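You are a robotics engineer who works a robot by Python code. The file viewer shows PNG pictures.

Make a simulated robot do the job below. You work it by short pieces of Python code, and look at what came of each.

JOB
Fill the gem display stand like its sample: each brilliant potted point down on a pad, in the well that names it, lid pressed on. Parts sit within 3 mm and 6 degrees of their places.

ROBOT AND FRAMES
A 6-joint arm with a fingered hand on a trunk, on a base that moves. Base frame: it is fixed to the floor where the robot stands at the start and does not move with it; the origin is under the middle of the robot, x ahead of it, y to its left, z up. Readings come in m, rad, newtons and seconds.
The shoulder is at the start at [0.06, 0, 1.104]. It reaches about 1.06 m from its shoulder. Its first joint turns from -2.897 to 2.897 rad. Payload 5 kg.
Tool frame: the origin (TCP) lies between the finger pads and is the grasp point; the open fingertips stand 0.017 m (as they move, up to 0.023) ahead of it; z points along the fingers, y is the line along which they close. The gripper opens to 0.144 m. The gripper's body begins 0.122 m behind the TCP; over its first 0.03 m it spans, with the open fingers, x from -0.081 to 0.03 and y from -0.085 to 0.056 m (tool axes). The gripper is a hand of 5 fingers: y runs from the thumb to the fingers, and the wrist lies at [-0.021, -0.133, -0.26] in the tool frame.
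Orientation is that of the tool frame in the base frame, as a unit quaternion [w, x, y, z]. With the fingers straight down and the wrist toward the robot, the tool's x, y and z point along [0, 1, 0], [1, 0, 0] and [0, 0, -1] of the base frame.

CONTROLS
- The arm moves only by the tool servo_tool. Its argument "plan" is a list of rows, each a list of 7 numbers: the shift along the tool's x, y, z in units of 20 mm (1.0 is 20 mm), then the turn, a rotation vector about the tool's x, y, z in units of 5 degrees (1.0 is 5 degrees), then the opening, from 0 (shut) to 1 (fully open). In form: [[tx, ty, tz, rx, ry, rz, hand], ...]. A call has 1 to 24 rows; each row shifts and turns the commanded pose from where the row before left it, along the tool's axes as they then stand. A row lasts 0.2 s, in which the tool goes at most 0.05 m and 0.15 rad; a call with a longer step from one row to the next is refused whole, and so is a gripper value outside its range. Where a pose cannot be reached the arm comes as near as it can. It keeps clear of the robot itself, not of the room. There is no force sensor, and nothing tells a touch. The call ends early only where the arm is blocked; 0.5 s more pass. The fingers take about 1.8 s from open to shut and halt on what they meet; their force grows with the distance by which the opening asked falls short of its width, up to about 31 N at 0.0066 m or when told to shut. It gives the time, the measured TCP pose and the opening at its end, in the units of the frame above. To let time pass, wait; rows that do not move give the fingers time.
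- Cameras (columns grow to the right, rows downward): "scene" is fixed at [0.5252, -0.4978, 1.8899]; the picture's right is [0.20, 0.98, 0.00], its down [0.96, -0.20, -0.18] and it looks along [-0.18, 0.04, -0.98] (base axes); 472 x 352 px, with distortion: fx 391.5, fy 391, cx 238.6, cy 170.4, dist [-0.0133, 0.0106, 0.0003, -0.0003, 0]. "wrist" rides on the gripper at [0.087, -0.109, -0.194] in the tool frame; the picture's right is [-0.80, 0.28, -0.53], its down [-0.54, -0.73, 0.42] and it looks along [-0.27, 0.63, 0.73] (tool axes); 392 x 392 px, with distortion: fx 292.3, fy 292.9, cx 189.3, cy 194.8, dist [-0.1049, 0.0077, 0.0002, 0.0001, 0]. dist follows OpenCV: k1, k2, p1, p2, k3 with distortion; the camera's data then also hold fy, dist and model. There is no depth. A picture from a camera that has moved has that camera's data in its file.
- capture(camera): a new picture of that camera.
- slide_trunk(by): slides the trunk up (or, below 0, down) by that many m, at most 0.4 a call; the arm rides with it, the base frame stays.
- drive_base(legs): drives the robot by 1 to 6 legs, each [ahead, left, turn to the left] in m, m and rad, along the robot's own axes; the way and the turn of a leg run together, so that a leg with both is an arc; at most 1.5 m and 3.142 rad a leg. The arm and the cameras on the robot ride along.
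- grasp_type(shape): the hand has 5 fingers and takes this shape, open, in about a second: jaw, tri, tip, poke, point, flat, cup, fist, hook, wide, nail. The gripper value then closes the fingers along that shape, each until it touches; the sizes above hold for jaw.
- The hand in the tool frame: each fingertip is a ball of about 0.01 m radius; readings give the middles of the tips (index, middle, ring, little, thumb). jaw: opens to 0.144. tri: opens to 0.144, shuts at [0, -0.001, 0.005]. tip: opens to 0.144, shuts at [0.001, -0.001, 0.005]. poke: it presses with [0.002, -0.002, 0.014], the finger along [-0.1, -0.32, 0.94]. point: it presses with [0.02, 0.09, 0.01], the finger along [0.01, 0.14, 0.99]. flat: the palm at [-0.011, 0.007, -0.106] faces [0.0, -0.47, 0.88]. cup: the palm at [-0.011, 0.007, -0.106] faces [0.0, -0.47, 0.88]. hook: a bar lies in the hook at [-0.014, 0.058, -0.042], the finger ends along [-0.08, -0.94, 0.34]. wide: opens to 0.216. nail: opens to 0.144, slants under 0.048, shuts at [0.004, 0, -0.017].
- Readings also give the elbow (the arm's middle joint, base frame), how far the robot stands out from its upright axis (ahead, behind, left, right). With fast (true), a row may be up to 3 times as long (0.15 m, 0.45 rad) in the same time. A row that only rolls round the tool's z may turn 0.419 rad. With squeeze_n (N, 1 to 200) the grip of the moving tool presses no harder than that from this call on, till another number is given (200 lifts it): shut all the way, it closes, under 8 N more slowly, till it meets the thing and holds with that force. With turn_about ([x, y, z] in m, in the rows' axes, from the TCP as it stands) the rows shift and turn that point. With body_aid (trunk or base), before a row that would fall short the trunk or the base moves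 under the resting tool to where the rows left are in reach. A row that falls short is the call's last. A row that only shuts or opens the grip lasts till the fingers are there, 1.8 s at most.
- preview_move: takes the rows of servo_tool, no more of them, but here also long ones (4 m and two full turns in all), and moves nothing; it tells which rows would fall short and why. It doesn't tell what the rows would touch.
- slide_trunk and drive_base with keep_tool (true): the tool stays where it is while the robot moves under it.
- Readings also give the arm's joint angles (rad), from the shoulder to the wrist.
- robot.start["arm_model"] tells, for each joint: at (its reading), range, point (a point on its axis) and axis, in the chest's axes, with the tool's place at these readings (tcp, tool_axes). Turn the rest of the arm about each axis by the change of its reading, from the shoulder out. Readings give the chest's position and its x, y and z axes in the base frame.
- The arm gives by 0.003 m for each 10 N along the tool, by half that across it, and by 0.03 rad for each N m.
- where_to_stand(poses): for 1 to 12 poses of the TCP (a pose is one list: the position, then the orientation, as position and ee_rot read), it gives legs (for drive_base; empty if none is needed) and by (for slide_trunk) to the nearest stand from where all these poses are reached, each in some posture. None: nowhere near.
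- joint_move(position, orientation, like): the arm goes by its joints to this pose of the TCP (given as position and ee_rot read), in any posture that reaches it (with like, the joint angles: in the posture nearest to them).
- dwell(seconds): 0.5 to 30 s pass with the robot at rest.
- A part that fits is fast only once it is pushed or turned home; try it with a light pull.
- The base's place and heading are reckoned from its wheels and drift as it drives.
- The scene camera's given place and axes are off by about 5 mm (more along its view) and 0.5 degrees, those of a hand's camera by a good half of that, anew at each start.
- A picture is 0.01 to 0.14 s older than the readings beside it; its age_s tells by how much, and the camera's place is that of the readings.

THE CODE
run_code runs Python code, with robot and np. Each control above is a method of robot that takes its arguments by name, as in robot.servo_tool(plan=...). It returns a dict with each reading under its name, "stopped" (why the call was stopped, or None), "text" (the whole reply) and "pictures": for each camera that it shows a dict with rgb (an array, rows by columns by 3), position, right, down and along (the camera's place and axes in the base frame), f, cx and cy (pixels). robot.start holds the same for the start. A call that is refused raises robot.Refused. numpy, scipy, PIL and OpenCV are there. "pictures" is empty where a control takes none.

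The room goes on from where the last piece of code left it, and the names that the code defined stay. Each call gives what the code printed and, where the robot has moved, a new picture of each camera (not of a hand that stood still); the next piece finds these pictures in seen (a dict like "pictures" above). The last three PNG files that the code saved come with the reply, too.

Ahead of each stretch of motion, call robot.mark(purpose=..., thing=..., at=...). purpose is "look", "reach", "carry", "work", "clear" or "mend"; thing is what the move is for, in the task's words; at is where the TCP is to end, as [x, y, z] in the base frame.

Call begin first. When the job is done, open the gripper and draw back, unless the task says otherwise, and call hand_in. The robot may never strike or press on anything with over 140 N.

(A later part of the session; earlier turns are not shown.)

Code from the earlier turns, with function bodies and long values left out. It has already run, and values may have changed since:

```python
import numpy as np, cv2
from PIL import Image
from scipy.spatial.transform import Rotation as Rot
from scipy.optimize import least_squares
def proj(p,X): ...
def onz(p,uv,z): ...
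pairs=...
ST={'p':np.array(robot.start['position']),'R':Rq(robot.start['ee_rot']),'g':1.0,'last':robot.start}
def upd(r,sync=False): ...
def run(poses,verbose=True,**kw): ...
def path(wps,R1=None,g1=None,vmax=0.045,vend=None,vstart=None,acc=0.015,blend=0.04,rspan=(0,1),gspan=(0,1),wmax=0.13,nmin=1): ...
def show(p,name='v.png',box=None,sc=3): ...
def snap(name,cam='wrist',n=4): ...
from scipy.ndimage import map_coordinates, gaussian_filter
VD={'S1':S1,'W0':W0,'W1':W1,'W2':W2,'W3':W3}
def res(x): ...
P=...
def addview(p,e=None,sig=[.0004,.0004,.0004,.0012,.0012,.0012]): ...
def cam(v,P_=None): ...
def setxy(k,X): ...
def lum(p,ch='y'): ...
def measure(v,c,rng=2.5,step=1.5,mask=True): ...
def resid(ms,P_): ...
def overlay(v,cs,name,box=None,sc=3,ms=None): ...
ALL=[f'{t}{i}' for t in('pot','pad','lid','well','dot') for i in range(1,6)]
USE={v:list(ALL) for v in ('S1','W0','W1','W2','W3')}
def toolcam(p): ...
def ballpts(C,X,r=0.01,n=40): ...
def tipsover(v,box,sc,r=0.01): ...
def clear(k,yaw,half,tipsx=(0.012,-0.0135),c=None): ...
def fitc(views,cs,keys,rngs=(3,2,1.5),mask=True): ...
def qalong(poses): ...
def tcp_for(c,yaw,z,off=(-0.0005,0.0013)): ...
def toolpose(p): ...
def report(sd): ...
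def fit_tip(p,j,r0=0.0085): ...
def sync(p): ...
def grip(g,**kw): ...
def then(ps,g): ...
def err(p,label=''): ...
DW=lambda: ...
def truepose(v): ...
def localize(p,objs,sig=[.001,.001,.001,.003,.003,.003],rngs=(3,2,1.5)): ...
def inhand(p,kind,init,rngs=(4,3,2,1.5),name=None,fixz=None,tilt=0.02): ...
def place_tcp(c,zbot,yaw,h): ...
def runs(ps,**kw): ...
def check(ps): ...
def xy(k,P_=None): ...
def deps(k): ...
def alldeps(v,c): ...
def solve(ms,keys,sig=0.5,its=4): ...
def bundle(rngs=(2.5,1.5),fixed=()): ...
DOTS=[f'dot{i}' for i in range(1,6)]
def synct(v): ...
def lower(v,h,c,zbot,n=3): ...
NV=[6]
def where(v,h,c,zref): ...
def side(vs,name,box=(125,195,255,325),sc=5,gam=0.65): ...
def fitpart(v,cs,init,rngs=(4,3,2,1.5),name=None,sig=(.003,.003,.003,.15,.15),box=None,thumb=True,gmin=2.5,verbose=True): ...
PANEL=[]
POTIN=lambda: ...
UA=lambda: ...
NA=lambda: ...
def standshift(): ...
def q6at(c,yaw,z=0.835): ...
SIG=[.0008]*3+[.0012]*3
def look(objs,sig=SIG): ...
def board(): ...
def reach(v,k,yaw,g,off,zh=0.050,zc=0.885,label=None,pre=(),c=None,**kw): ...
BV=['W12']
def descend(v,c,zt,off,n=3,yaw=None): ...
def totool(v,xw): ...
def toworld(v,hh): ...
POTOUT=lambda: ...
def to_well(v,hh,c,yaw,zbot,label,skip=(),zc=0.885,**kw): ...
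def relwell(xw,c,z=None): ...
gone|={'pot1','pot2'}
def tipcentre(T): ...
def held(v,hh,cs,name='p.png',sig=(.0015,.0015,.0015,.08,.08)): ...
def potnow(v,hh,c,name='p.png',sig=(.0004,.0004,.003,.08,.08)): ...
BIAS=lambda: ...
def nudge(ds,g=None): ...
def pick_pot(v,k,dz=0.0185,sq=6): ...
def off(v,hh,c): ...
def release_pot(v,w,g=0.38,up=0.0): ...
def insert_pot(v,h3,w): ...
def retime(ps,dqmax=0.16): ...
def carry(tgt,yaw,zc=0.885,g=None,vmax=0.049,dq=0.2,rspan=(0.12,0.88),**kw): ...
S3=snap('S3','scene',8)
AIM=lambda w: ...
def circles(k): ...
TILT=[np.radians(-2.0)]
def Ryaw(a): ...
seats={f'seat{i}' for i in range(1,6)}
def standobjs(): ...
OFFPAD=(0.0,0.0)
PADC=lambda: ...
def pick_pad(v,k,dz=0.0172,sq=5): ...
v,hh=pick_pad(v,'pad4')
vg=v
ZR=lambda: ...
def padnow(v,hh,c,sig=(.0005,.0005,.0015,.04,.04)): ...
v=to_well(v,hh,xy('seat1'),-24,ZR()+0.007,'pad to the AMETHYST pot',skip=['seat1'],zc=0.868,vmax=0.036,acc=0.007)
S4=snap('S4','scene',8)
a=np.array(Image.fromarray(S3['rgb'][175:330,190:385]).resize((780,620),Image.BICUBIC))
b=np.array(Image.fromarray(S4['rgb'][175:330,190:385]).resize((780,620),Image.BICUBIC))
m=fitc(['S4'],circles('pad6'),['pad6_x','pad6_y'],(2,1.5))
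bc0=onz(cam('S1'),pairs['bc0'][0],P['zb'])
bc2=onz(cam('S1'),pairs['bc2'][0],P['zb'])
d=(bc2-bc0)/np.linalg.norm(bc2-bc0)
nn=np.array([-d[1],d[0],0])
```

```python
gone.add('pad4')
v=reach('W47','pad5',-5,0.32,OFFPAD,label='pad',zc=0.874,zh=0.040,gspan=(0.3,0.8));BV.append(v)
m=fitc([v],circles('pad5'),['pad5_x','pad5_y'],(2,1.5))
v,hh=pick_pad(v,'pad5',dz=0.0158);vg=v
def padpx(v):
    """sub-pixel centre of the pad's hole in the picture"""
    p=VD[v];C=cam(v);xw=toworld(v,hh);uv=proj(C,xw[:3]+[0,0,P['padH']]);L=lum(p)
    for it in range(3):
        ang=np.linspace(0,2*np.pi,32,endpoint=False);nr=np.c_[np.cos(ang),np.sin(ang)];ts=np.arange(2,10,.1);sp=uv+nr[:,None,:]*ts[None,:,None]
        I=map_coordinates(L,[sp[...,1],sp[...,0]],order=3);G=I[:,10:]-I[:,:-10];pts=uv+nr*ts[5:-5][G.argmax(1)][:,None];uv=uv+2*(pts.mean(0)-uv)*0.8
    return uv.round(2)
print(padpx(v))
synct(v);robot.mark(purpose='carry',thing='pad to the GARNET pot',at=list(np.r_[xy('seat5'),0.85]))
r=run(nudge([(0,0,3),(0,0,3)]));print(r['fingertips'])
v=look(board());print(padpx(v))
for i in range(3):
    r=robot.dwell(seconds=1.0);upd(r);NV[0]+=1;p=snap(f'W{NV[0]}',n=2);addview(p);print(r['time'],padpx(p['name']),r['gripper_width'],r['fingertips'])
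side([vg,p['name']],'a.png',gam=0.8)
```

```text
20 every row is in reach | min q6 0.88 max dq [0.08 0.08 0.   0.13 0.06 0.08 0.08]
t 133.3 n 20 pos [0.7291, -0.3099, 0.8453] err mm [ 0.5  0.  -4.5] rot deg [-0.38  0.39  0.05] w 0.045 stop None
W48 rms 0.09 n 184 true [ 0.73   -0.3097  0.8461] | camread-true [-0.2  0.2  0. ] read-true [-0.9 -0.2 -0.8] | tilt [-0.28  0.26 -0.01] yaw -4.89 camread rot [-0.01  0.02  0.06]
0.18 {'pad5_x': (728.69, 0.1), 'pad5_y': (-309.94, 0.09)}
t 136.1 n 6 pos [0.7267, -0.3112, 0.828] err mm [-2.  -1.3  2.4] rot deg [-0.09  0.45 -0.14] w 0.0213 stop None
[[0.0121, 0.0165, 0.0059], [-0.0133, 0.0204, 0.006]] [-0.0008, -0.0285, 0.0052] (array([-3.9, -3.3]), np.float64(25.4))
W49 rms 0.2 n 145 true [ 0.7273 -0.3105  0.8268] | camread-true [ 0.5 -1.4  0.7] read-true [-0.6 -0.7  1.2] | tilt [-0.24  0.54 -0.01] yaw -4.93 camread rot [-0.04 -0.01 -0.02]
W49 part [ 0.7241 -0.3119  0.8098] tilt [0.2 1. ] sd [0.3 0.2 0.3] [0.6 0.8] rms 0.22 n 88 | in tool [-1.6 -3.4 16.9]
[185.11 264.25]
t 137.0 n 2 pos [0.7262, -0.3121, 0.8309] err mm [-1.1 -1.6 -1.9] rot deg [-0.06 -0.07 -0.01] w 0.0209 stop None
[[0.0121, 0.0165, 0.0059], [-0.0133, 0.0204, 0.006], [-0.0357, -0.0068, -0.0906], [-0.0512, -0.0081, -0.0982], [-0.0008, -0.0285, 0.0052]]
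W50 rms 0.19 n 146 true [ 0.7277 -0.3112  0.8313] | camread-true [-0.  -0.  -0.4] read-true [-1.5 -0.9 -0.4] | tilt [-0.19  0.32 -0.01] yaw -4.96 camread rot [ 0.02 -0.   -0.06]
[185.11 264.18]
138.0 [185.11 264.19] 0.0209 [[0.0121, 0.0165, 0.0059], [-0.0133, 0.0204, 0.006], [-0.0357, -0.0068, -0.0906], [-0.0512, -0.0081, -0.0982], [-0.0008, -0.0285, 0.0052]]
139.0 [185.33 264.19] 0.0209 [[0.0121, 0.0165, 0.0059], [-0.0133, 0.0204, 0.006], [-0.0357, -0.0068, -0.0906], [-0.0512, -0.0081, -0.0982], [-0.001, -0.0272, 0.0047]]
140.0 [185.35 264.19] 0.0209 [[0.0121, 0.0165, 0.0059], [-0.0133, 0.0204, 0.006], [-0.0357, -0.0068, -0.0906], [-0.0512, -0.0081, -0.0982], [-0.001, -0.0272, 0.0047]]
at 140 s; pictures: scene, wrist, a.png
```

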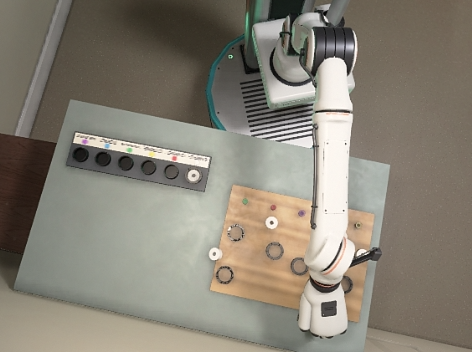

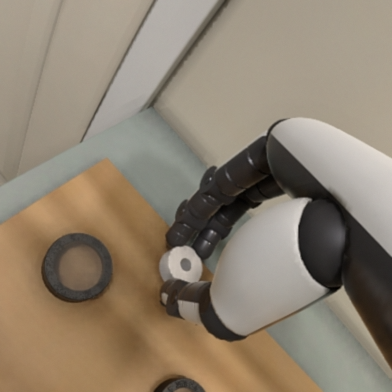

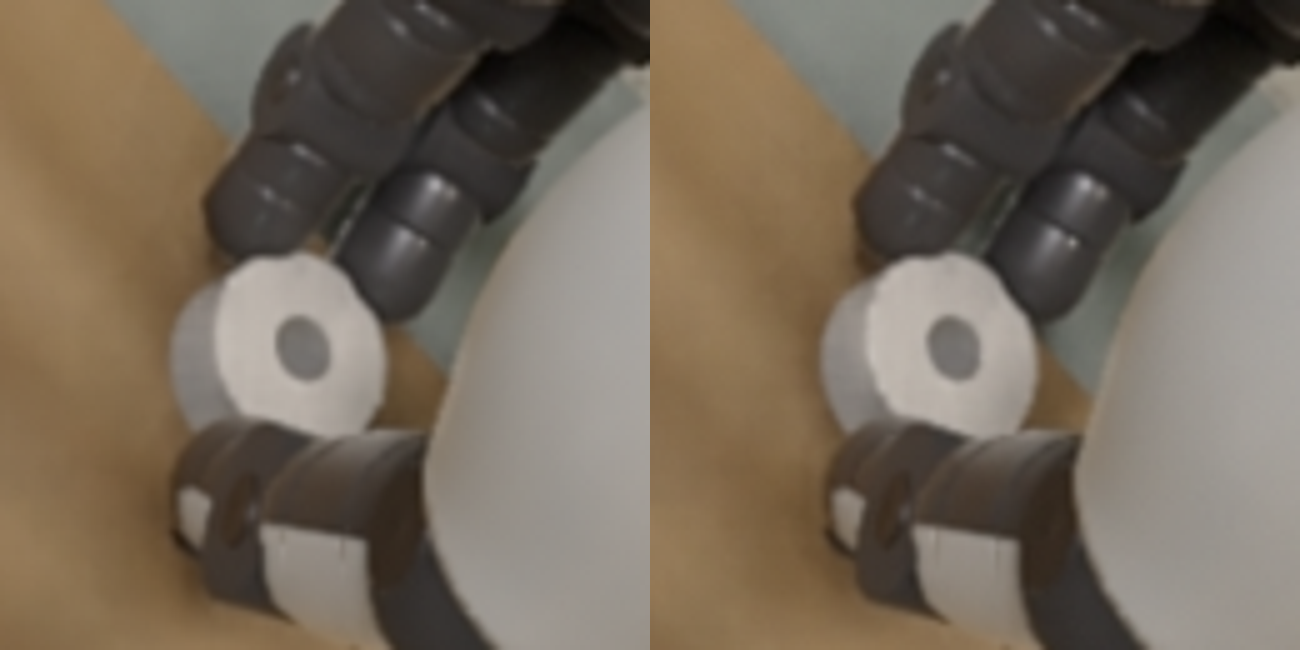

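```python
def quick():
    NV[0]+=1;p=snap(f'W{NV[0]}',n=2);addview(p);r=ST['last'];print(p['name'],padpx(p['name']),r['gripper_width'],r['fingertips']);return p['name']
synct('W50');T=place_tcp(xy('seat5'),ZR()+0.008,-20,hh);p=ST['p'].copy();zc=0.862
mid=p+(T-p)*0.25;mid[2]=zc
ps=path([[p[0],p[1],0.85],mid],Ryaw(-9),vmax=0.02,acc=0.005,blend=0.03,vstart=0.005,vend=0.008);check(ps);r=run(ps);v=quick()
if r['gripper_width']>0.015:
    mid=p+(T-p)*0.62;mid[2]=0.866
    ps=path([mid],Ryaw(-14),vmax=0.03,acc=0.007,vend=0.008);check(ps);r=run(ps);v2=quick();side([v,v2],'a.png',gam=0.8)
```

```text
10 every row is in reach | min q6 0.82 max dq [0.02 0.04 0.   0.05 0.02 0.02 0.02]
t 142.4 n 10 pos [0.6217, -0.3913, 0.8626] err mm [-1.4 -0.   0.6] rot deg [0.08 0.12 0.08] w 0.0209 stop None
W54 [185.49 264.23] 0.0209 [[0.0121, 0.0165, 0.0059], [-0.0133, 0.0204, 0.006], [-0.0357, -0.0068, -0.0906], [-0.0512, -0.0081, -0.0982], [-0.001, -0.0272, 0.0047]]
10 every row is in reach | min q6 0.81 max dq [0.05 0.03 0.   0.04 0.03 0.01 0.06]
t 145.5 n 10 pos [0.4688, -0.5086, 0.8651] err mm [ 0.4  1.1 -0.9] rot deg [-0.2   0.39  0.03] w 0.0201 stop None
W55 [184.98 264.55] 0.0201 [[0.0121, 0.0165, 0.0059], [-0.0117, 0.019, 0.0038], [-0.0357, -0.0068, -0.0906], [-0.0512, -0.0081, -0.0982], [-0.0006, -0.0276, 0.0049]]
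at 146 s; pictures: scene, wrist, a.png
```

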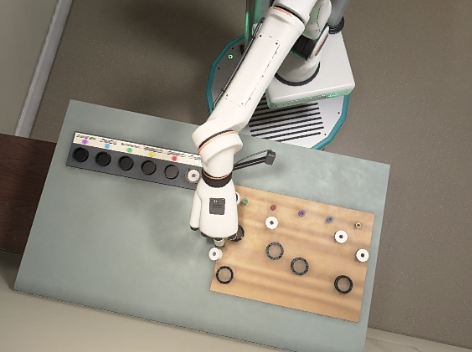

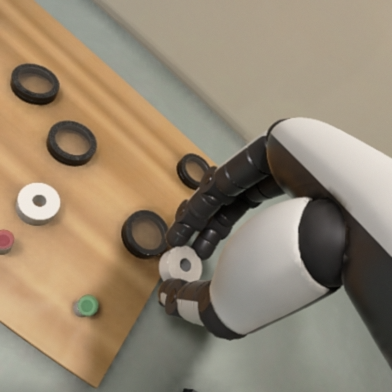

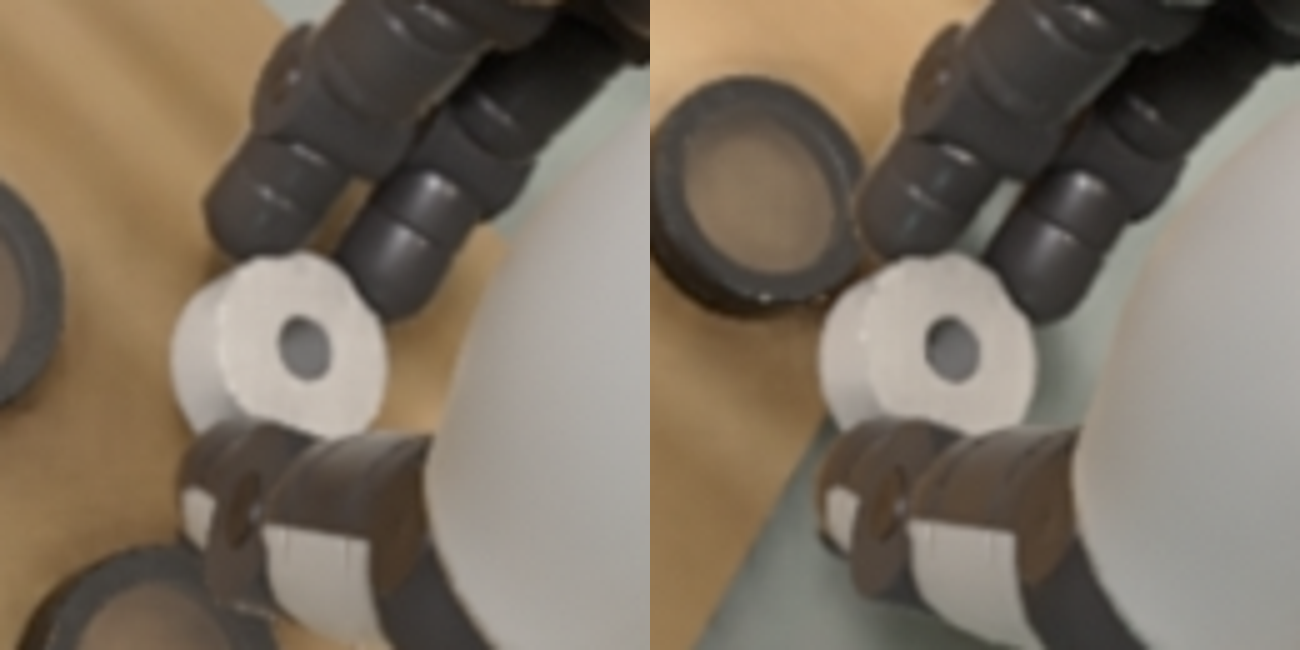

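```python
synct(v2);ps=path([[T[0],T[1],0.866],T],Ryaw(-20),vmax=0.02,acc=0.005,blend=0.02,vstart=0.006);check(ps);r=run(ps)
v=look([k for k in standobjs() if k!='seat5']);print(padpx(v))
h3=padnow(v,hh,xy('seat5'));
overlay(v,[c for k in standobjs() for c in circles(k)],'a.png',(70,170,392,392),4)
```

```text
14 every row is in reach | min q6 0.89 max dq [0.04 0.01 0.   0.01 0.01 0.02 0.04]
t 148.8 n 14 pos [0.3073, -0.6317, 0.857] err mm [-2.2 -0.4  0.3] rot deg [0.24 0.31 0.05] w 0.0199 stop None
W56 rms 0.23 n 419 true [ 0.3074 -0.6318  0.857 ] | camread-true [0.1 0.9 0.8] read-true [-0.1  0.1 -0. ] | tilt [0.3  0.18 0.01] yaw -19.94 camread rot [-0.01  0.05  0.04]
[185.25 264.47]
W56 part [ 0.304  -0.6324  0.8403] tilt [-0.4 -0. ] sd [0.3 0.4 0.6] [0.6 0.9] rms 0.22 n 85 | in tool [-1.8 -3.5 16.6]
   rel place u,n,z mm [-1.4 -2.   8.7] top leans to u,n deg [ 0.4 -0.1]
at 149 s; pictures: scene, wrist, a.png
```

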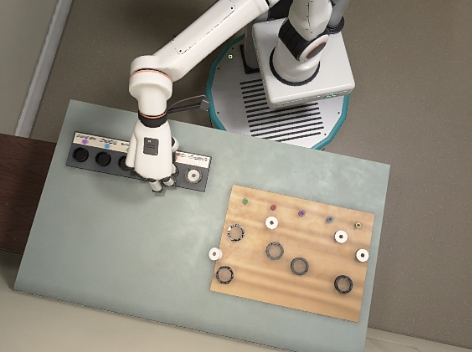

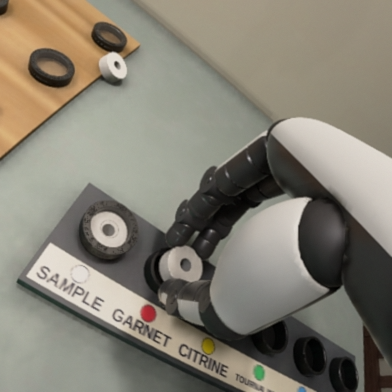

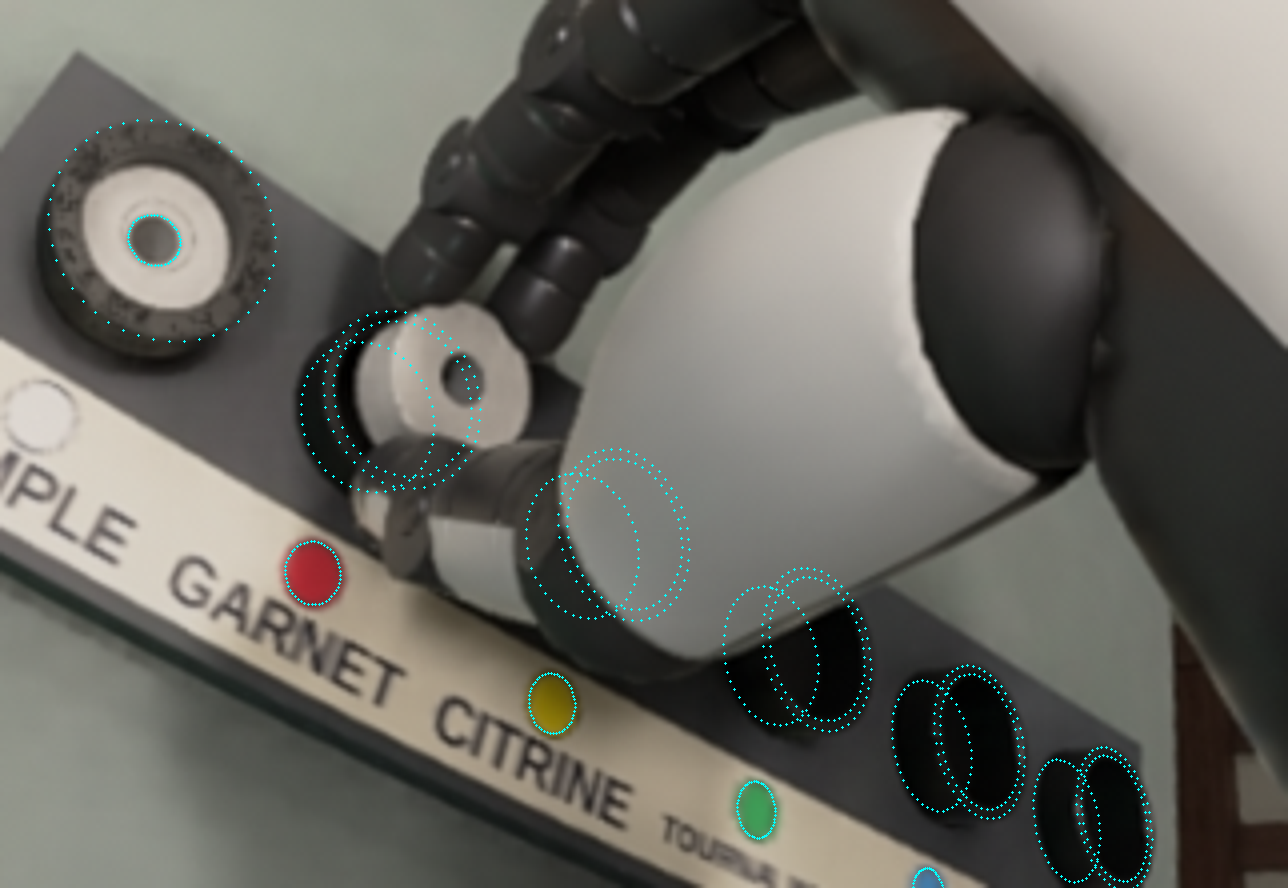

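```python
def insert_pad(v,h3,s_,depth=-0.0015):
    objs=[k for k in standobjs() if k!=s_];c=xy(s_)
    r=run(lower(v,h3,c,ZR()+0.0018,2))
    v=look(objs);h3=padnow(v,h3,c,sig=(.0005,.0005,.0004,.04,.04));print(off(v,h3,c))
    if off(v,h3,c)>1.2: return v,h3,False
    r=run(lower(v,h3,c,ZR()+depth,3))
    v2=look(objs);h4=padnow(v2,h3,c,sig=(.0005,.0005,.0004,.04,.04));side([v,v2],'b.png')
    return v2,h4,True
h3[2]=0.0169;h3=padnow(v,h3,xy('seat5'),sig=(.001,.001,.0003,.04,.04))
v,h3,ok=insert_pad(v,h3,'seat5')
```

```text
W56 part [ 0.304  -0.6327  0.84  ] tilt [-0.6  0.1] sd [0.2 0.3 0.3] [0.6 0.9] rms 0.22 n 85 | in tool [-2.  -3.4 16.9]
   rel place u,n,z mm [-1.6 -1.8  8.3] top leans to u,n deg [ 0.6 -0.1]
t 149.5 n 2 pos [0.3114, -0.6298, 0.8515] err mm [1.8 1.2 1. ] rot deg [-0.11 -0.19 -0.26] w 0.0199 stop None
W57 rms 0.23 n 431 true [ 0.3105 -0.6307  0.851 ] | camread-true [ 0.   0.3 -1.3] read-true [0.9 0.9 0.5] | tilt [ 0.26 -0.1   0.01] yaw -20.26 camread rot [ 0.06 -0.01 -0.04]
W57 part [ 0.3073 -0.6316  0.834 ] tilt [-0.7 -0.2] sd [0.2 0.3 0.3] [0.5 0.9] rms 0.22 n 86 | in tool [-2.  -3.3 16.9]
   rel place u,n,z mm [0.6 0.8 2.3] top leans to u,n deg [ 0.5 -0.4]
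1.0514183559466033
t 150.6 n 3 pos [0.3099, -0.6302, 0.8475] err mm [0.4 0.8 0.3] rot deg [-0.07  0.09  0.05] w 0.0199 stop None
W58 rms 0.24 n 420 true [ 0.3093 -0.6308  0.8472] | camread-true [-0.3 -0.5  0.2] read-true [0.6 0.6 0.3] | tilt [ 0.22 -0.12  0.01] yaw -20.25 camread rot [-0.01 -0.01 -0.04]
W58 part [ 0.3061 -0.6316  0.8302] tilt [-0.7 -0.2] sd [0.2 0.3 0.3] [0.5 0.9] rms 0.22 n 86 | in tool [-2.  -3.3 16.9]
   rel place u,n,z mm [ 0.1 -0.2 -1.5] top leans to u,n deg [ 0.5 -0.4]
at 151 s; pictures: scene, wrist, b.png
```

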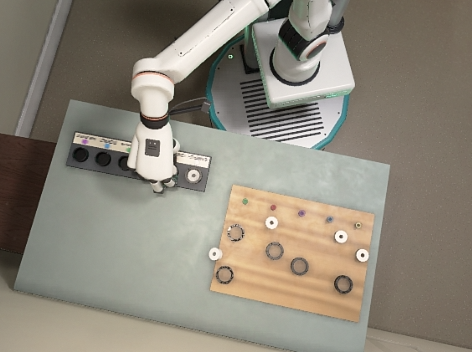

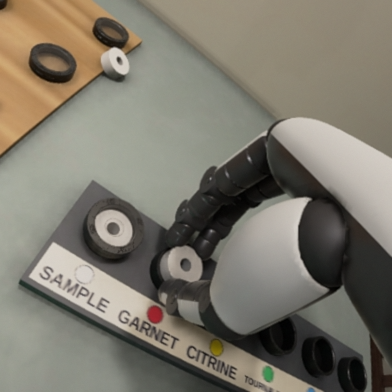

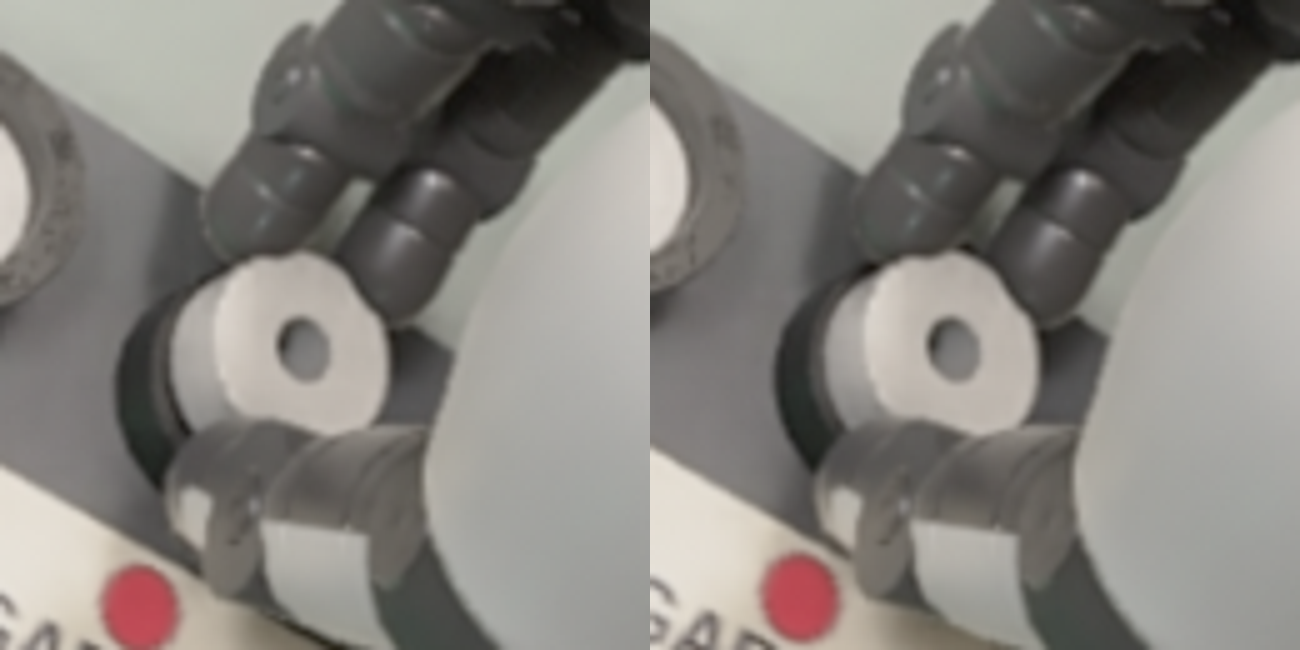

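```python
INPAD={}
def release_pad(v,s_,g=0.33):
    synct(v);robot.mark(purpose='clear',thing='pad in its pot',at=list(ST['p']+[0,0,0.03]))
    r=run(grip(g));v=look([k for k in standobjs() if k!=s_])
    cs=[(P['padR'],P['padH'],'far',-1),(P['holeR'],P['padH'],'all',1),(P['padR'],P['padH'],'near',-1)]
    xw=fitpart(v,cs,np.r_[xy(s_),P['zs']+0.012-P['padH']],name='p.png',sig=(.0007,.0007,.003,.15,.15),gmin=10)
    top=xw[:3]+Rot.from_rotvec([xw[3],xw[4],0]).apply([0,0,P['padH']]);relwell(np.r_[top,xw[3:]],xy(s_));INPAD[s_]=np.r_[top,xw[3:]];side([v],'a.png',gam=0.8)
    return v,np.degrees(np.hypot(*xw[3:])),top[2]-P['zs']
v,tl,zt=release_pad(v,'seat5');Image.fromarray(PANEL[-1]).save('b.png')
```

```text
t 152.3 n 1 pos [0.31, -0.6302, 0.8477] err mm [0.7 0.6 0.5] rot deg [-0.12  0.05 -0.12] w 0.0489 stop None
W59 rms 0.22 n 406 true [ 0.3094 -0.6307  0.8472] | camread-true [-0.3 -0.5  0.3] read-true [0.6 0.5 0.5] | tilt [ 0.22 -0.12  0.01] yaw -20.24 camread rot [-0.03 -0.02 -0.05]
W59 part [ 0.3069 -0.6315  0.8167] tilt [ 0.5 -0.9] sd [0.4 0.6 0.9] [0.7 0.8] rms 0.1 n 89 | in tool [-1.7 -3.2 30.5]
   rel place u,n,z mm [ 0.3  0.3 12.5] top leans to u,n deg [-0.8 -0.6]
at 152 s; pictures: scene, wrist, a.png, b.png
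```

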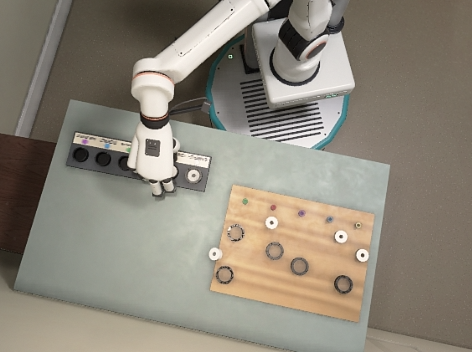

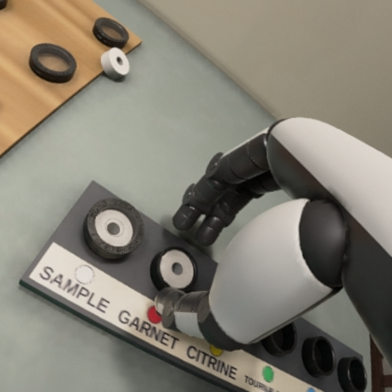

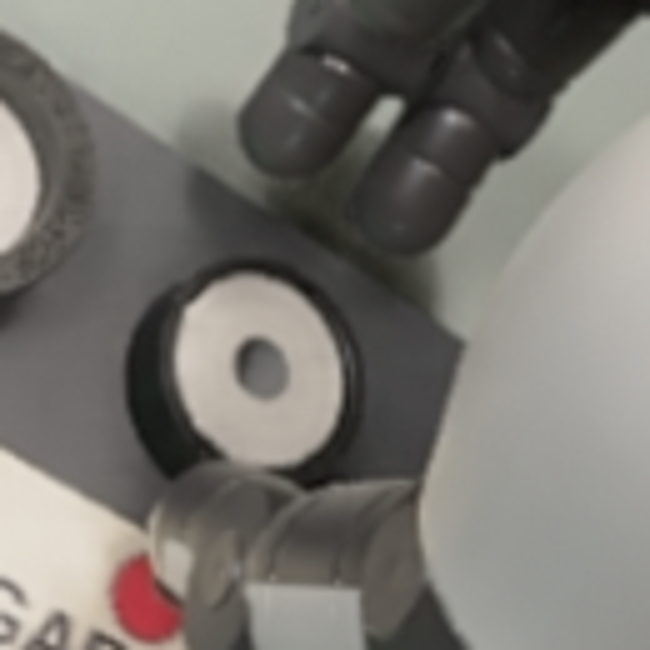

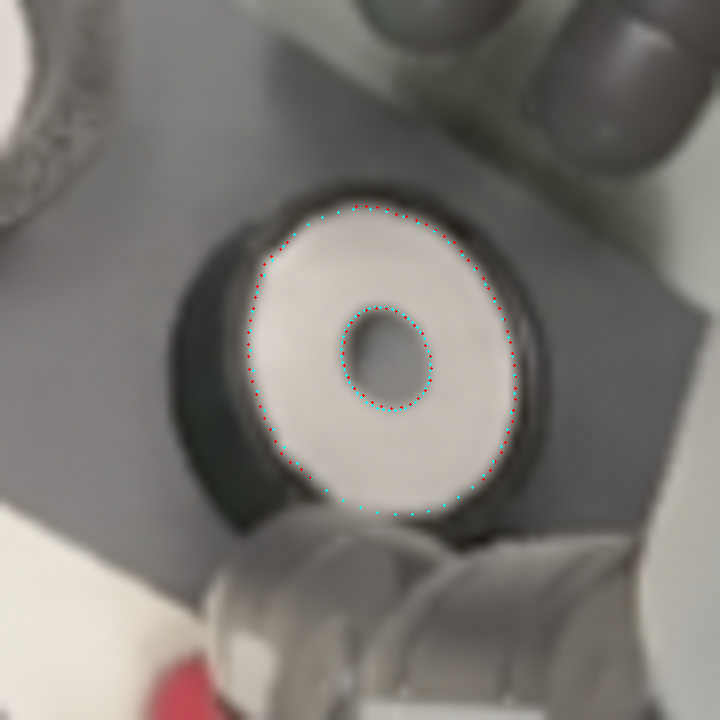

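```python
P['padZ']=0.0125;seats.discard('seat5');setxy('inpad5',INPAD['seat5']);seats.add('inpad5')
def fitmulti(views,cs,init,sig,rngs=(3,2,1.5),gmin=6,name=None):
    def pts(x,r,h_,ang): return x[:3]+np.c_[r*np.cos(ang),r*np.sin(ang),np.full(len(ang),h_)]@Rot.from_rotvec([x[3],x[4],0]).as_matrix().T
    x=np.array(init,float);x0=x.copy();CC={v:cam(v) for v in views}
    for rng in rngs:
        M=[]
        for v in views:
            C=CC[v];L=lum(VD[v]);mk=VD[v].get('mask')
            for r_,h_,part,pol in cs:
                ang=np.linspace(0,2*np.pi,32,endpoint=False);uv=proj(C,pts(x,r_,h_,ang));tg=proj(C,pts(x,r_,h_,ang+1e-3))-uv
                nr=np.c_[tg[:,1],-tg[:,0]];nr/=np.linalg.norm(nr,axis=1)[:,None];nr*=np.sign(((uv-uv.mean(0))*nr).sum(1))[:,None]
                vd=Rot.from_rotvec([x[3],x[4],0]).inv().apply(x[:3]-C['position'])[:2];vd/=np.linalg.norm(vd);fac=np.cos(ang)*vd[0]+np.sin(ang)*vd[1]
                ok={'far':fac>0.1,'near':fac<-0.1,'all':fac>-2}[part]
                if mk is not None: ok&=mk[np.clip(uv[:,1].astype(int),0,391),np.clip(uv[:,0].astype(int),0,391)]==0
                ts=np.arange(-rng-.5,rng+.51,0.1);sp=uv[:,None,:]+ts[None,:,None]*nr[:,None,:]
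                I=map_coordinates(L,[sp[...,1],sp[...,0]],order=3,mode='nearest');G=(I[:,10:]-I[:,:-10])*pol;tm=ts[5:-5];j=G.argmax(1)
                ok&=(j>0)&(j<len(tm)-1)&(G.max(1)>gmin)
                if ok.sum(): M.append((v,r_,h_,ang[ok],(uv+tm[j][:,None]*nr)[ok],nr[ok],pol))
        f=lambda x:np.r_[np.concatenate([((proj(CC[v],pts(x,r_,h_,a))-u)*n).sum(1)+P['bias'+VD[v]['cam']]*pol for v,r_,h_,a,u,n,pol in M])/0.5,(x-x0)/sig]
        so=least_squares(f,x,loss='soft_l1',x_scale=[.001,.001,.001,.03,.03]);x=so.x
    sd=np.sqrt(np.diag(np.linalg.inv(so.jac.T@so.jac)));print('part',x[:3].round(4),'tilt',np.degrees(x[3:]).round(1),'sd',(sd[:3]*1e3).round(1),np.degrees(sd[3:]).round(1),'rms',round(np.median(np.abs(so.fun))*.74,2))
    if name:
        out=[]
        for v in views[:3]:
            C=CC[v];c=proj(C,x[:3]+[0,0,.007]).astype(int);W_=25 if VD[v]['cam']=='scene' else 60;sc=600//W_;x0_,y0_=np.maximum(c-W_//2,0)
            I=np.array(Image.fromarray(VD[v]['rgb'][y0_:y0_+W_,x0_:x0_+W_]).resize((600,600),Image.BICUBIC))
            for r_,h_,_,_ in cs:
                for q in np.round((proj(C,pts(x,r_,h_,np.linspace(0,6.28,40)))-[x0_,y0_]+.5)*sc-.5).astype(int): cv2.circle(I,(int(q[0]),int(q[1])),1,(255,0,0),-1)
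            out.append(I)
        Image.fromarray(np.hstack(out)).save(name)
    return x
PADF=lambda:[(P['padR'],P['padH'],'far',-1),(P['holeR'],P['padH'],'all',1),(P['padR'],0,'near',-1)]
tv=NA()*np.radians(14)
x6=fitmulti(['S4','W59','W56'],PADF(),np.r_[xy('pad6')+UA()[:2]*0.003,0.8095,tv[0],tv[1]],np.array([.004,.004,.002,.2,.2]),name='a.png')
relwell(x6,xy('pad6'),P['zb'])
cc=x6[:3]+Rot.from_rotvec([x6[3],x6[4],0]).apply([0,0,0.0105]);setxy('pad6',cc);ALL[8]='pad6';print(ALL[:15])
print([(y,round(clear('pad6',y,0.032)[0]*1e3)) for y in range(-90,70,10)])
```

```text
part [ 0.5501 -0.5514  0.8096] tilt [ 25.6 -10.3] sd [0.3 0.2 0.2] [0.9 0.8] rms 0.19
   rel place u,n,z mm [ 4.6  0.3 -0.3] top leans to u,n deg [-27.6   0.1]
['pot1', 'pot6', 'pot7', 'pot4', 'pot5', 'pad1', 'pad2', 'pad3', 'pad6', 'pad5', 'lid1', 'lid2', 'lid3', 'lid4', 'lid5']
[(-90, 22), (-80, 18), (-70, 15), (-60, 13), (-50, 9), (-40, 4), (-30, -1), (-20, -5), (-10, -7), (0, -7), (10, -4), (20, -4), (30, -7), (40, -8), (50, -6), (60, -2)]
at 152 s; pictures: a.png
```

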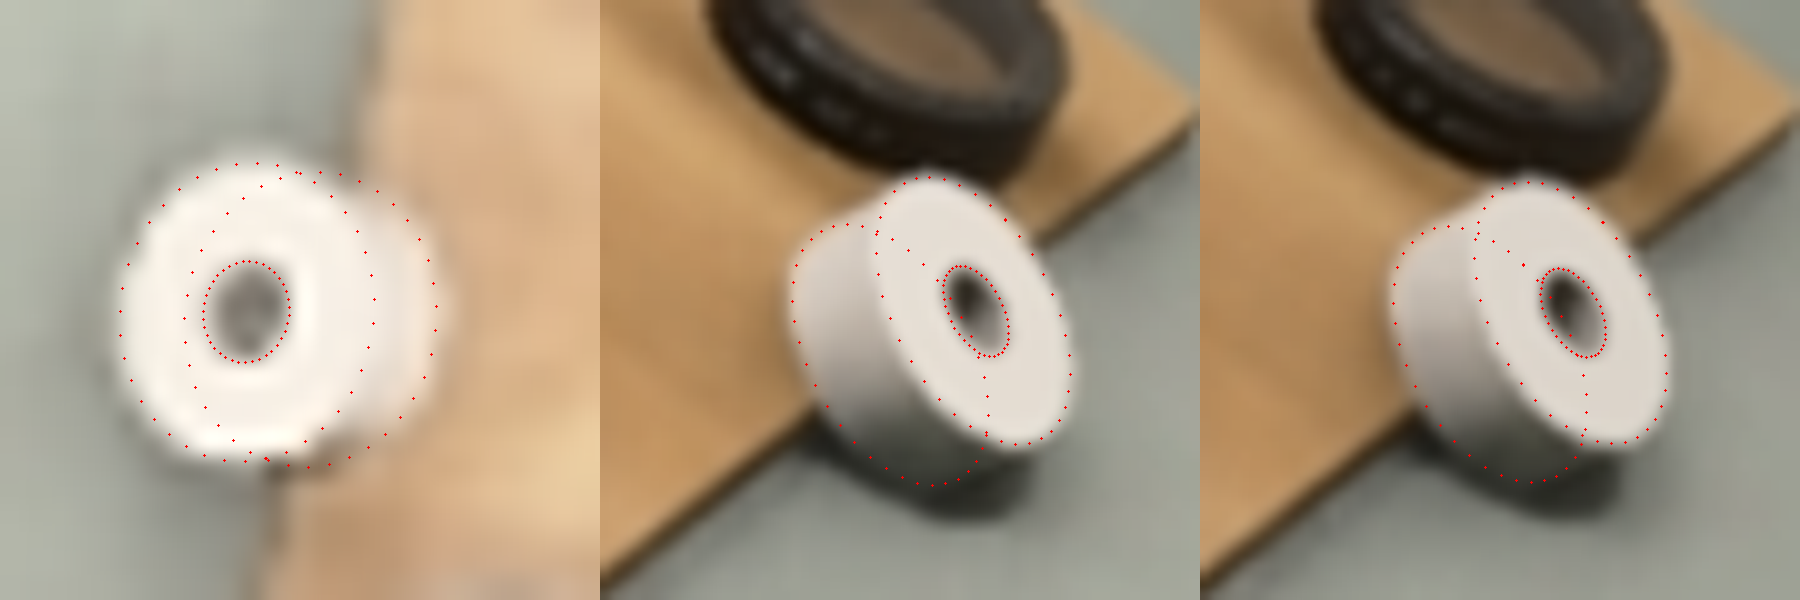

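```python
e0=np.r_[x6[:2],0]
for k in('lid1','lid2'): d=np.r_[xy(k),0]-e0;print(k,round(d@UA()*1e3),round(d@NA()*1e3))
R1=Ryaw(-22);mt=np.array([-0.012,0.0065,0])
def fin(u,n,z): return e0+UA()*u+NA()*n+[0,0,z]-R1@mt
synct('W59');t=fin(0.031,0,0.848);ps=carry(t,-22,0.872,0.0,gspan=(0.2,0.6))
if check(ps):
    robot.mark(purpose='mend',thing='pad leaning on the edge of the board',at=list(fin(-0.008,0,0.8285)));r=runs(ps)
    v=look([k for k in board() if k!='pad6']);print(r['fingertips'])
    x6b=fitmulti([v,'S4','W59'],PADF(),x6,np.array([.002,.002,.002,.1,.1]),name='a.png')
    tp,tR=truepose(v)
    for j in(0,1,4): d=tp+tR@VD[v]['tips'][j]-e0;print(j,np.round([d@UA()*1e3,d@NA()*1e3,d[2]*1e3],1))
```

```text
lid1 39 -65
lid2 31 48
10 every row is in reach | min q6 0.76 max dq [0.1  0.04 0.   0.05 0.07 0.06 0.15]
t 154.8 n 10 pos [0.5611, -0.5096, 0.8454] err mm [ 0.8 -0.4 -2.4] rot deg [-0.36  0.01  0.14] w 0.0 stop None
W60 rms 0.2 n 306 true [ 0.5607 -0.509   0.8469] | camread-true [-0.6 -0.3 -0.5] read-true [ 0.4 -0.6 -1.5] | tilt [-0.32 -0.09 -0.01] yaw -21.9 camread rot [ 0.   -0.01 -0.03]
[[0.0116, 0.0064, 0.0055], [-0.0129, 0.0061, 0.0046], [-0.0362, -0.0108, -0.0788], [-0.0511, -0.012, -0.0891], [0.0004, -0.0103, 0.0044]]
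part [ 0.5502 -0.5514  0.8095] tilt [ 25.6 -10. ] sd [0.4 0.2 0.3] [1.1 1. ] rms 0.1
0 [5.490e+01 4.000e-01 8.416e+02]
1 [3.040e+01 2.000e-01 8.426e+02]
4 [ 43.7 -16.3 842.1]
at 155 s; pictures: scene, wrist, a.png
```

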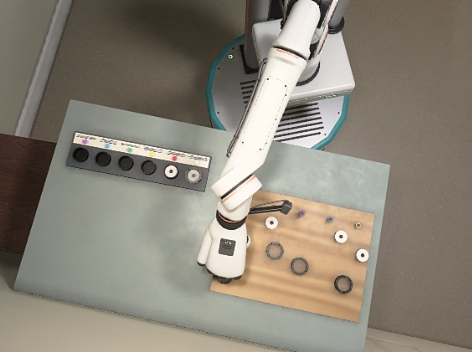

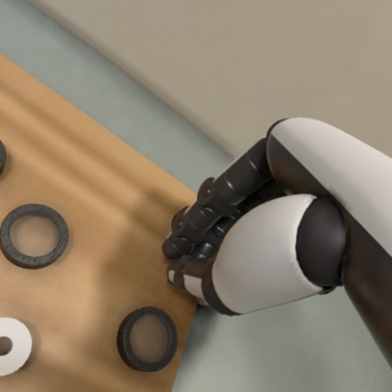

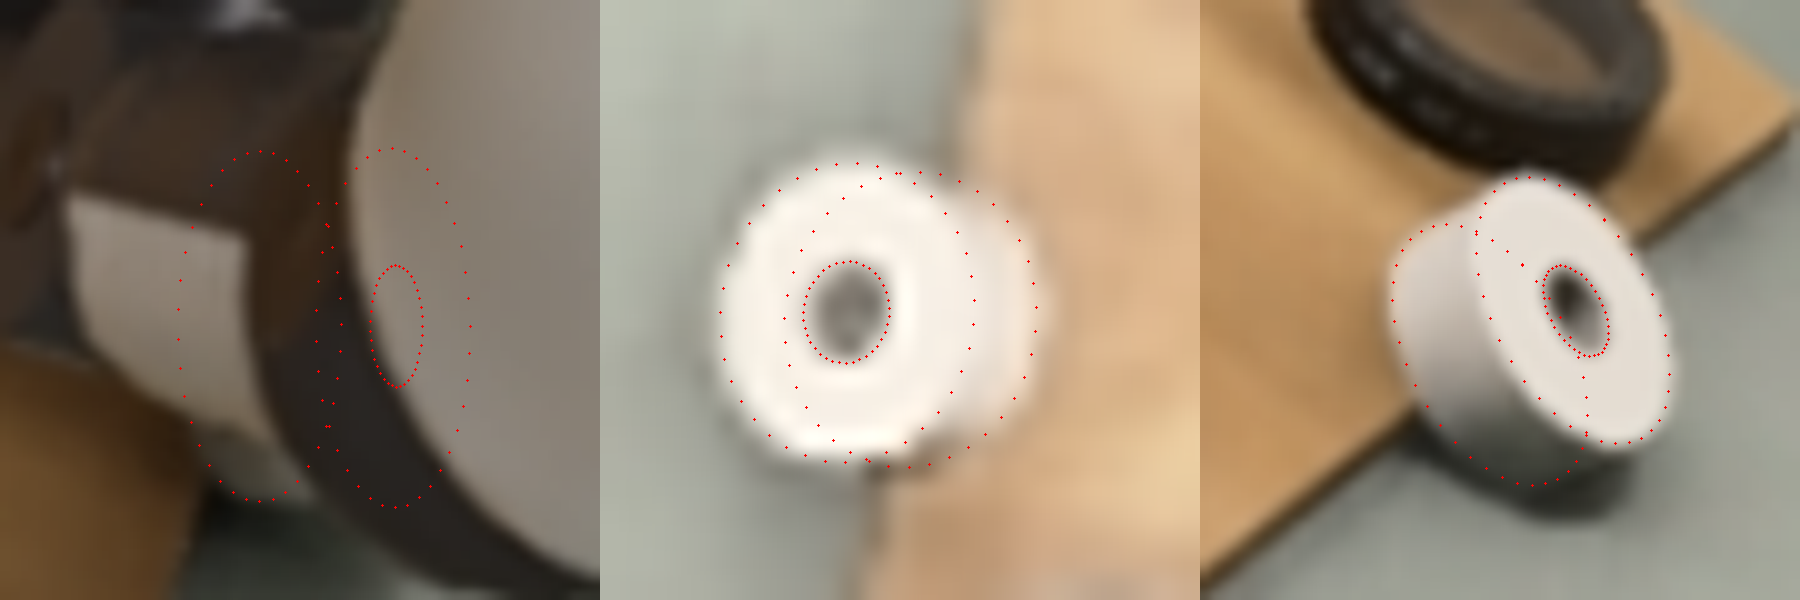

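```python
synct(v);R1=ST['R'].copy();zp=P['zb']+0.0183;ZT=P['zb']-0.0078
ps=path([fin(0.031,0,zp),fin(-0.008,0,zp)],vmax=0.008,blend=0.004,vstart=0.006,vend=0.004)
sv_=dict(ST);ST['p']=ps[-1][0].copy()
t=e0+UA()*-0.032+[0,0,ZT+0.045]
ps2=path([ST['p']+[0,0,0.018],t],None,0.32,vmax=0.015,gspan=(0.35,1.0),blend=0.01);ST.update(sv_)
check(ps+ps2);r=run(ps+ps2)
v=look([k for k in board() if k!='pad6']);show(VD[v],'a.png',(90,170,270,350),5)
```

```text
12 every row is in reach | min q6 0.7 max dq [0.02 0.02 0.   0.03 0.02 0.03 0.04]
t 157.7 n 12 pos [0.5391, -0.5808, 0.8476] err mm [1.  0.3 0.6] rot deg [0.16 0.23 0.05] w 0.0366 stop None
W61 rms 0.2 n 220 true [ 0.5393 -0.5805  0.8473] | camread-true [ 0.9  1.  -1.2] read-true [-0.2 -0.3  0.3] | tilt [-0.04 -0.12  0.  ] yaw -21.93 camread rot [0.06 0.05 0.05]
at 158 s; pictures: scene, wrist, a.png
```

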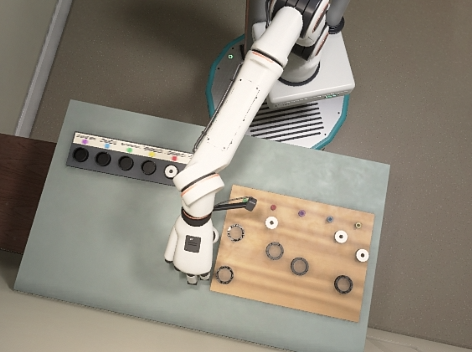

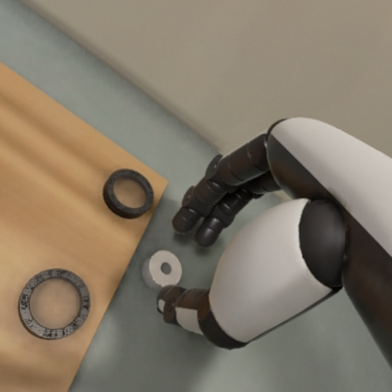

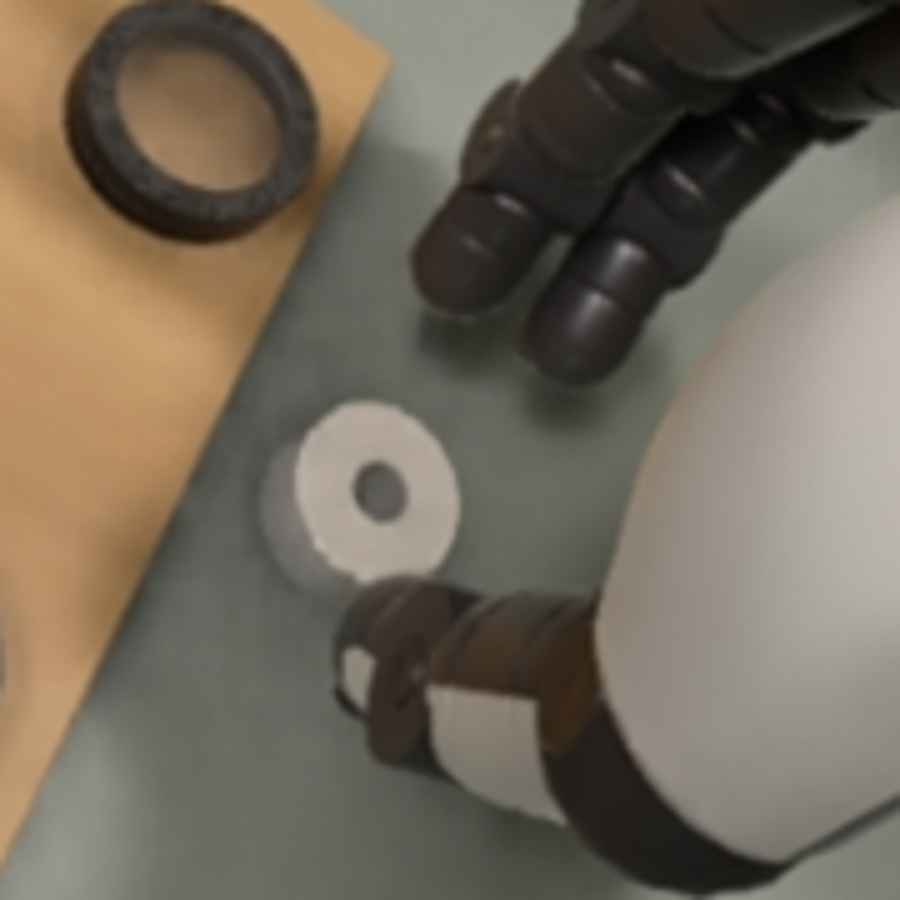

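```python
c=onz(cam(v),[90+381/5-.4,170+491/5-.4],ZT+P['padH'])
xw=fitpart(v,PADC(),np.r_[c[:2],ZT],name='p.png',sig=(.003,.003,.001,.02,.02),gmin=10);d=xw[:3]-e0;print(d@UA(),d@NA(),xw[2]-ZT);setxy('pad6',xw)
def pick_pad(v,k,dz=0.0172,sq=5,z0=None):
    z0=P['zb'] if z0 is None else z0
    ps=descend(v,xy(k),z0+dz,OFFPAD);ps=then(then(ps,ST['g']),0.0);r=run(ps+ps[-1:],squeeze_n=sq);gone.add(k);print(r['fingertips'][:2],r['fingertips'][4],tipcentre(r['fingertips']))
    v=look(board());BV.append(v);b=np.r_[xy(k),z0]
    xw=fitpart(v,PADC(),b,name='p.png',sig=(.003,.003,.0003,.03,.03),gmin=10);return v,totool(v,xw)
def slowcarry(v,hh,c,yaw,zbot,label,skip,zc,vmax=0.02,wmin=0.012,show_px=True,via=()):
    synct(v);T=place_tcp(c,zbot,yaw,hh);p=ST['p'].copy();mk=lambda vm:path([[p[0],p[1],zc],*[[a,b,zc] for a,b in via],[T[0],T[1],zc],T],Ryaw(yaw),vmax=vm,acc=0.005,blend=0.03,vstart=0.004,rspan=(0.1,0.9))
    ps=mk(vmax);robot.mark(purpose='carry',thing=label,at=list(T-[0,0,0.008]))
    if len(ps)>24:
        k=len(ps)//2;pm,Rm,_=ps[k];pm=pm.copy();dist=np.linalg.norm(pm[:2]-p[:2]);rest=[[a,b,zc] for a,b in via if np.linalg.norm(np.array([a,b])-p[:2])>dist];first=[[a,b,zc] for a,b in via if np.linalg.norm(np.array([a,b])-p[:2])<=dist]
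        ps=path([[p[0],p[1],zc],*first,pm],Rm,vmax=vmax,acc=0.005,blend=0.03,vstart=0.004,vend=0.008,rspan=(0.15,1))
        assert check(ps);r=runs(ps)
        if r['gripper_width']<wmin: print('LOST');return None
        ps=path([*rest,[T[0],T[1],zc],T],Ryaw(yaw),vmax=vmax,acc=0.005,blend=0.03,vstart=0.008,rspan=(0,0.85))
    else: assert check(ps)
    r=runs(ps)
    if r['gripper_width']<wmin: print('LOST');return None
    return look([k for k in standobjs() if k not in skip])
v,hh=pick_pad(v,'pad6',z0=ZT);vg=v;print(padpx(v))
assert hh[2]<0.0182
v=slowcarry(v,hh,xy('seat4'),-22,ZR()+0.007,'pad to the CITRINE pot',['seat4'],0.862);print(padpx(v))
h3=padnow(v,hh,xy('seat4'));side([vg,v],'b.png',gam=0.8)
```

```text
W61 part [ 0.5403 -0.5787  0.8021] tilt [0.3 0.4] sd [0.4 0.6 0.8] [0.6 0.8] rms 0.21 n 88 | in tool [ 2.1 -1.4 45.1]
-0.028944768081893276 0.0011198573968606736 0.000108602973017069
t 160.2 n 6 pos [0.5377, -0.5786, 0.8198] err mm [-2.6  0.1  0.6] rot deg [-0.15  0.09 -0.09] w 0.0271 stop None
[[0.0122, 0.0206, 0.0059], [-0.012, 0.0226, 0.0051]] [-0.0001, -0.025, 0.004] (array([-1.7, -0.1]), np.float64(24.9))
W62 rms 0.19 n 239 true [ 0.5388 -0.5789  0.8191] | camread-true [ 0.6 -0.6  0.9] read-true [-1.1  0.3  0.7] | tilt [-0.07 -0.16 -0.  ] yaw -21.96 camread rot [-0.02 -0.03 -0.02]
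W62 part [ 0.5385 -0.5793  0.802 ] tilt [-1.3  2.5] sd [0.2 0.3 0.3] [0.6 0.9] rms 0.24 n 88 | in tool [-0.5 -0.8 17.1]
[184.49 260.14]
19 every row is in reach | min q6 0.76 max dq [0.04 0.02 0.   0.03 0.03 0.04 0.05]
t 164.4 n 19 pos [0.2836, -0.6911, 0.8563] err mm [ 0.7 -0.5  0.5] rot deg [-0.01  0.1   0.14] w 0.023 stop None
W63 rms 0.22 n 379 true [ 0.2831 -0.6913  0.8563] | camread-true [0.3 0.1 0.3] read-true [0.5 0.2 0. ] | tilt [-0.02  0.02 -0.  ] yaw -21.91 camread rot [-0.03  0.08 -0.03]
[183.99 260.59]
W63 part [ 0.2825 -0.6918  0.8388] tilt [-2.9  2.4] sd [0.3 0.4 0.6] [0.6 0.9] rms 0.24 n 85 | in tool [-0.7 -1.  17.4]
   rel place u,n,z mm [-0.8  0.2  7.1] top leans to u,n deg [3.6 1.2]
at 164 s; pictures: scene, wrist, b.png
```

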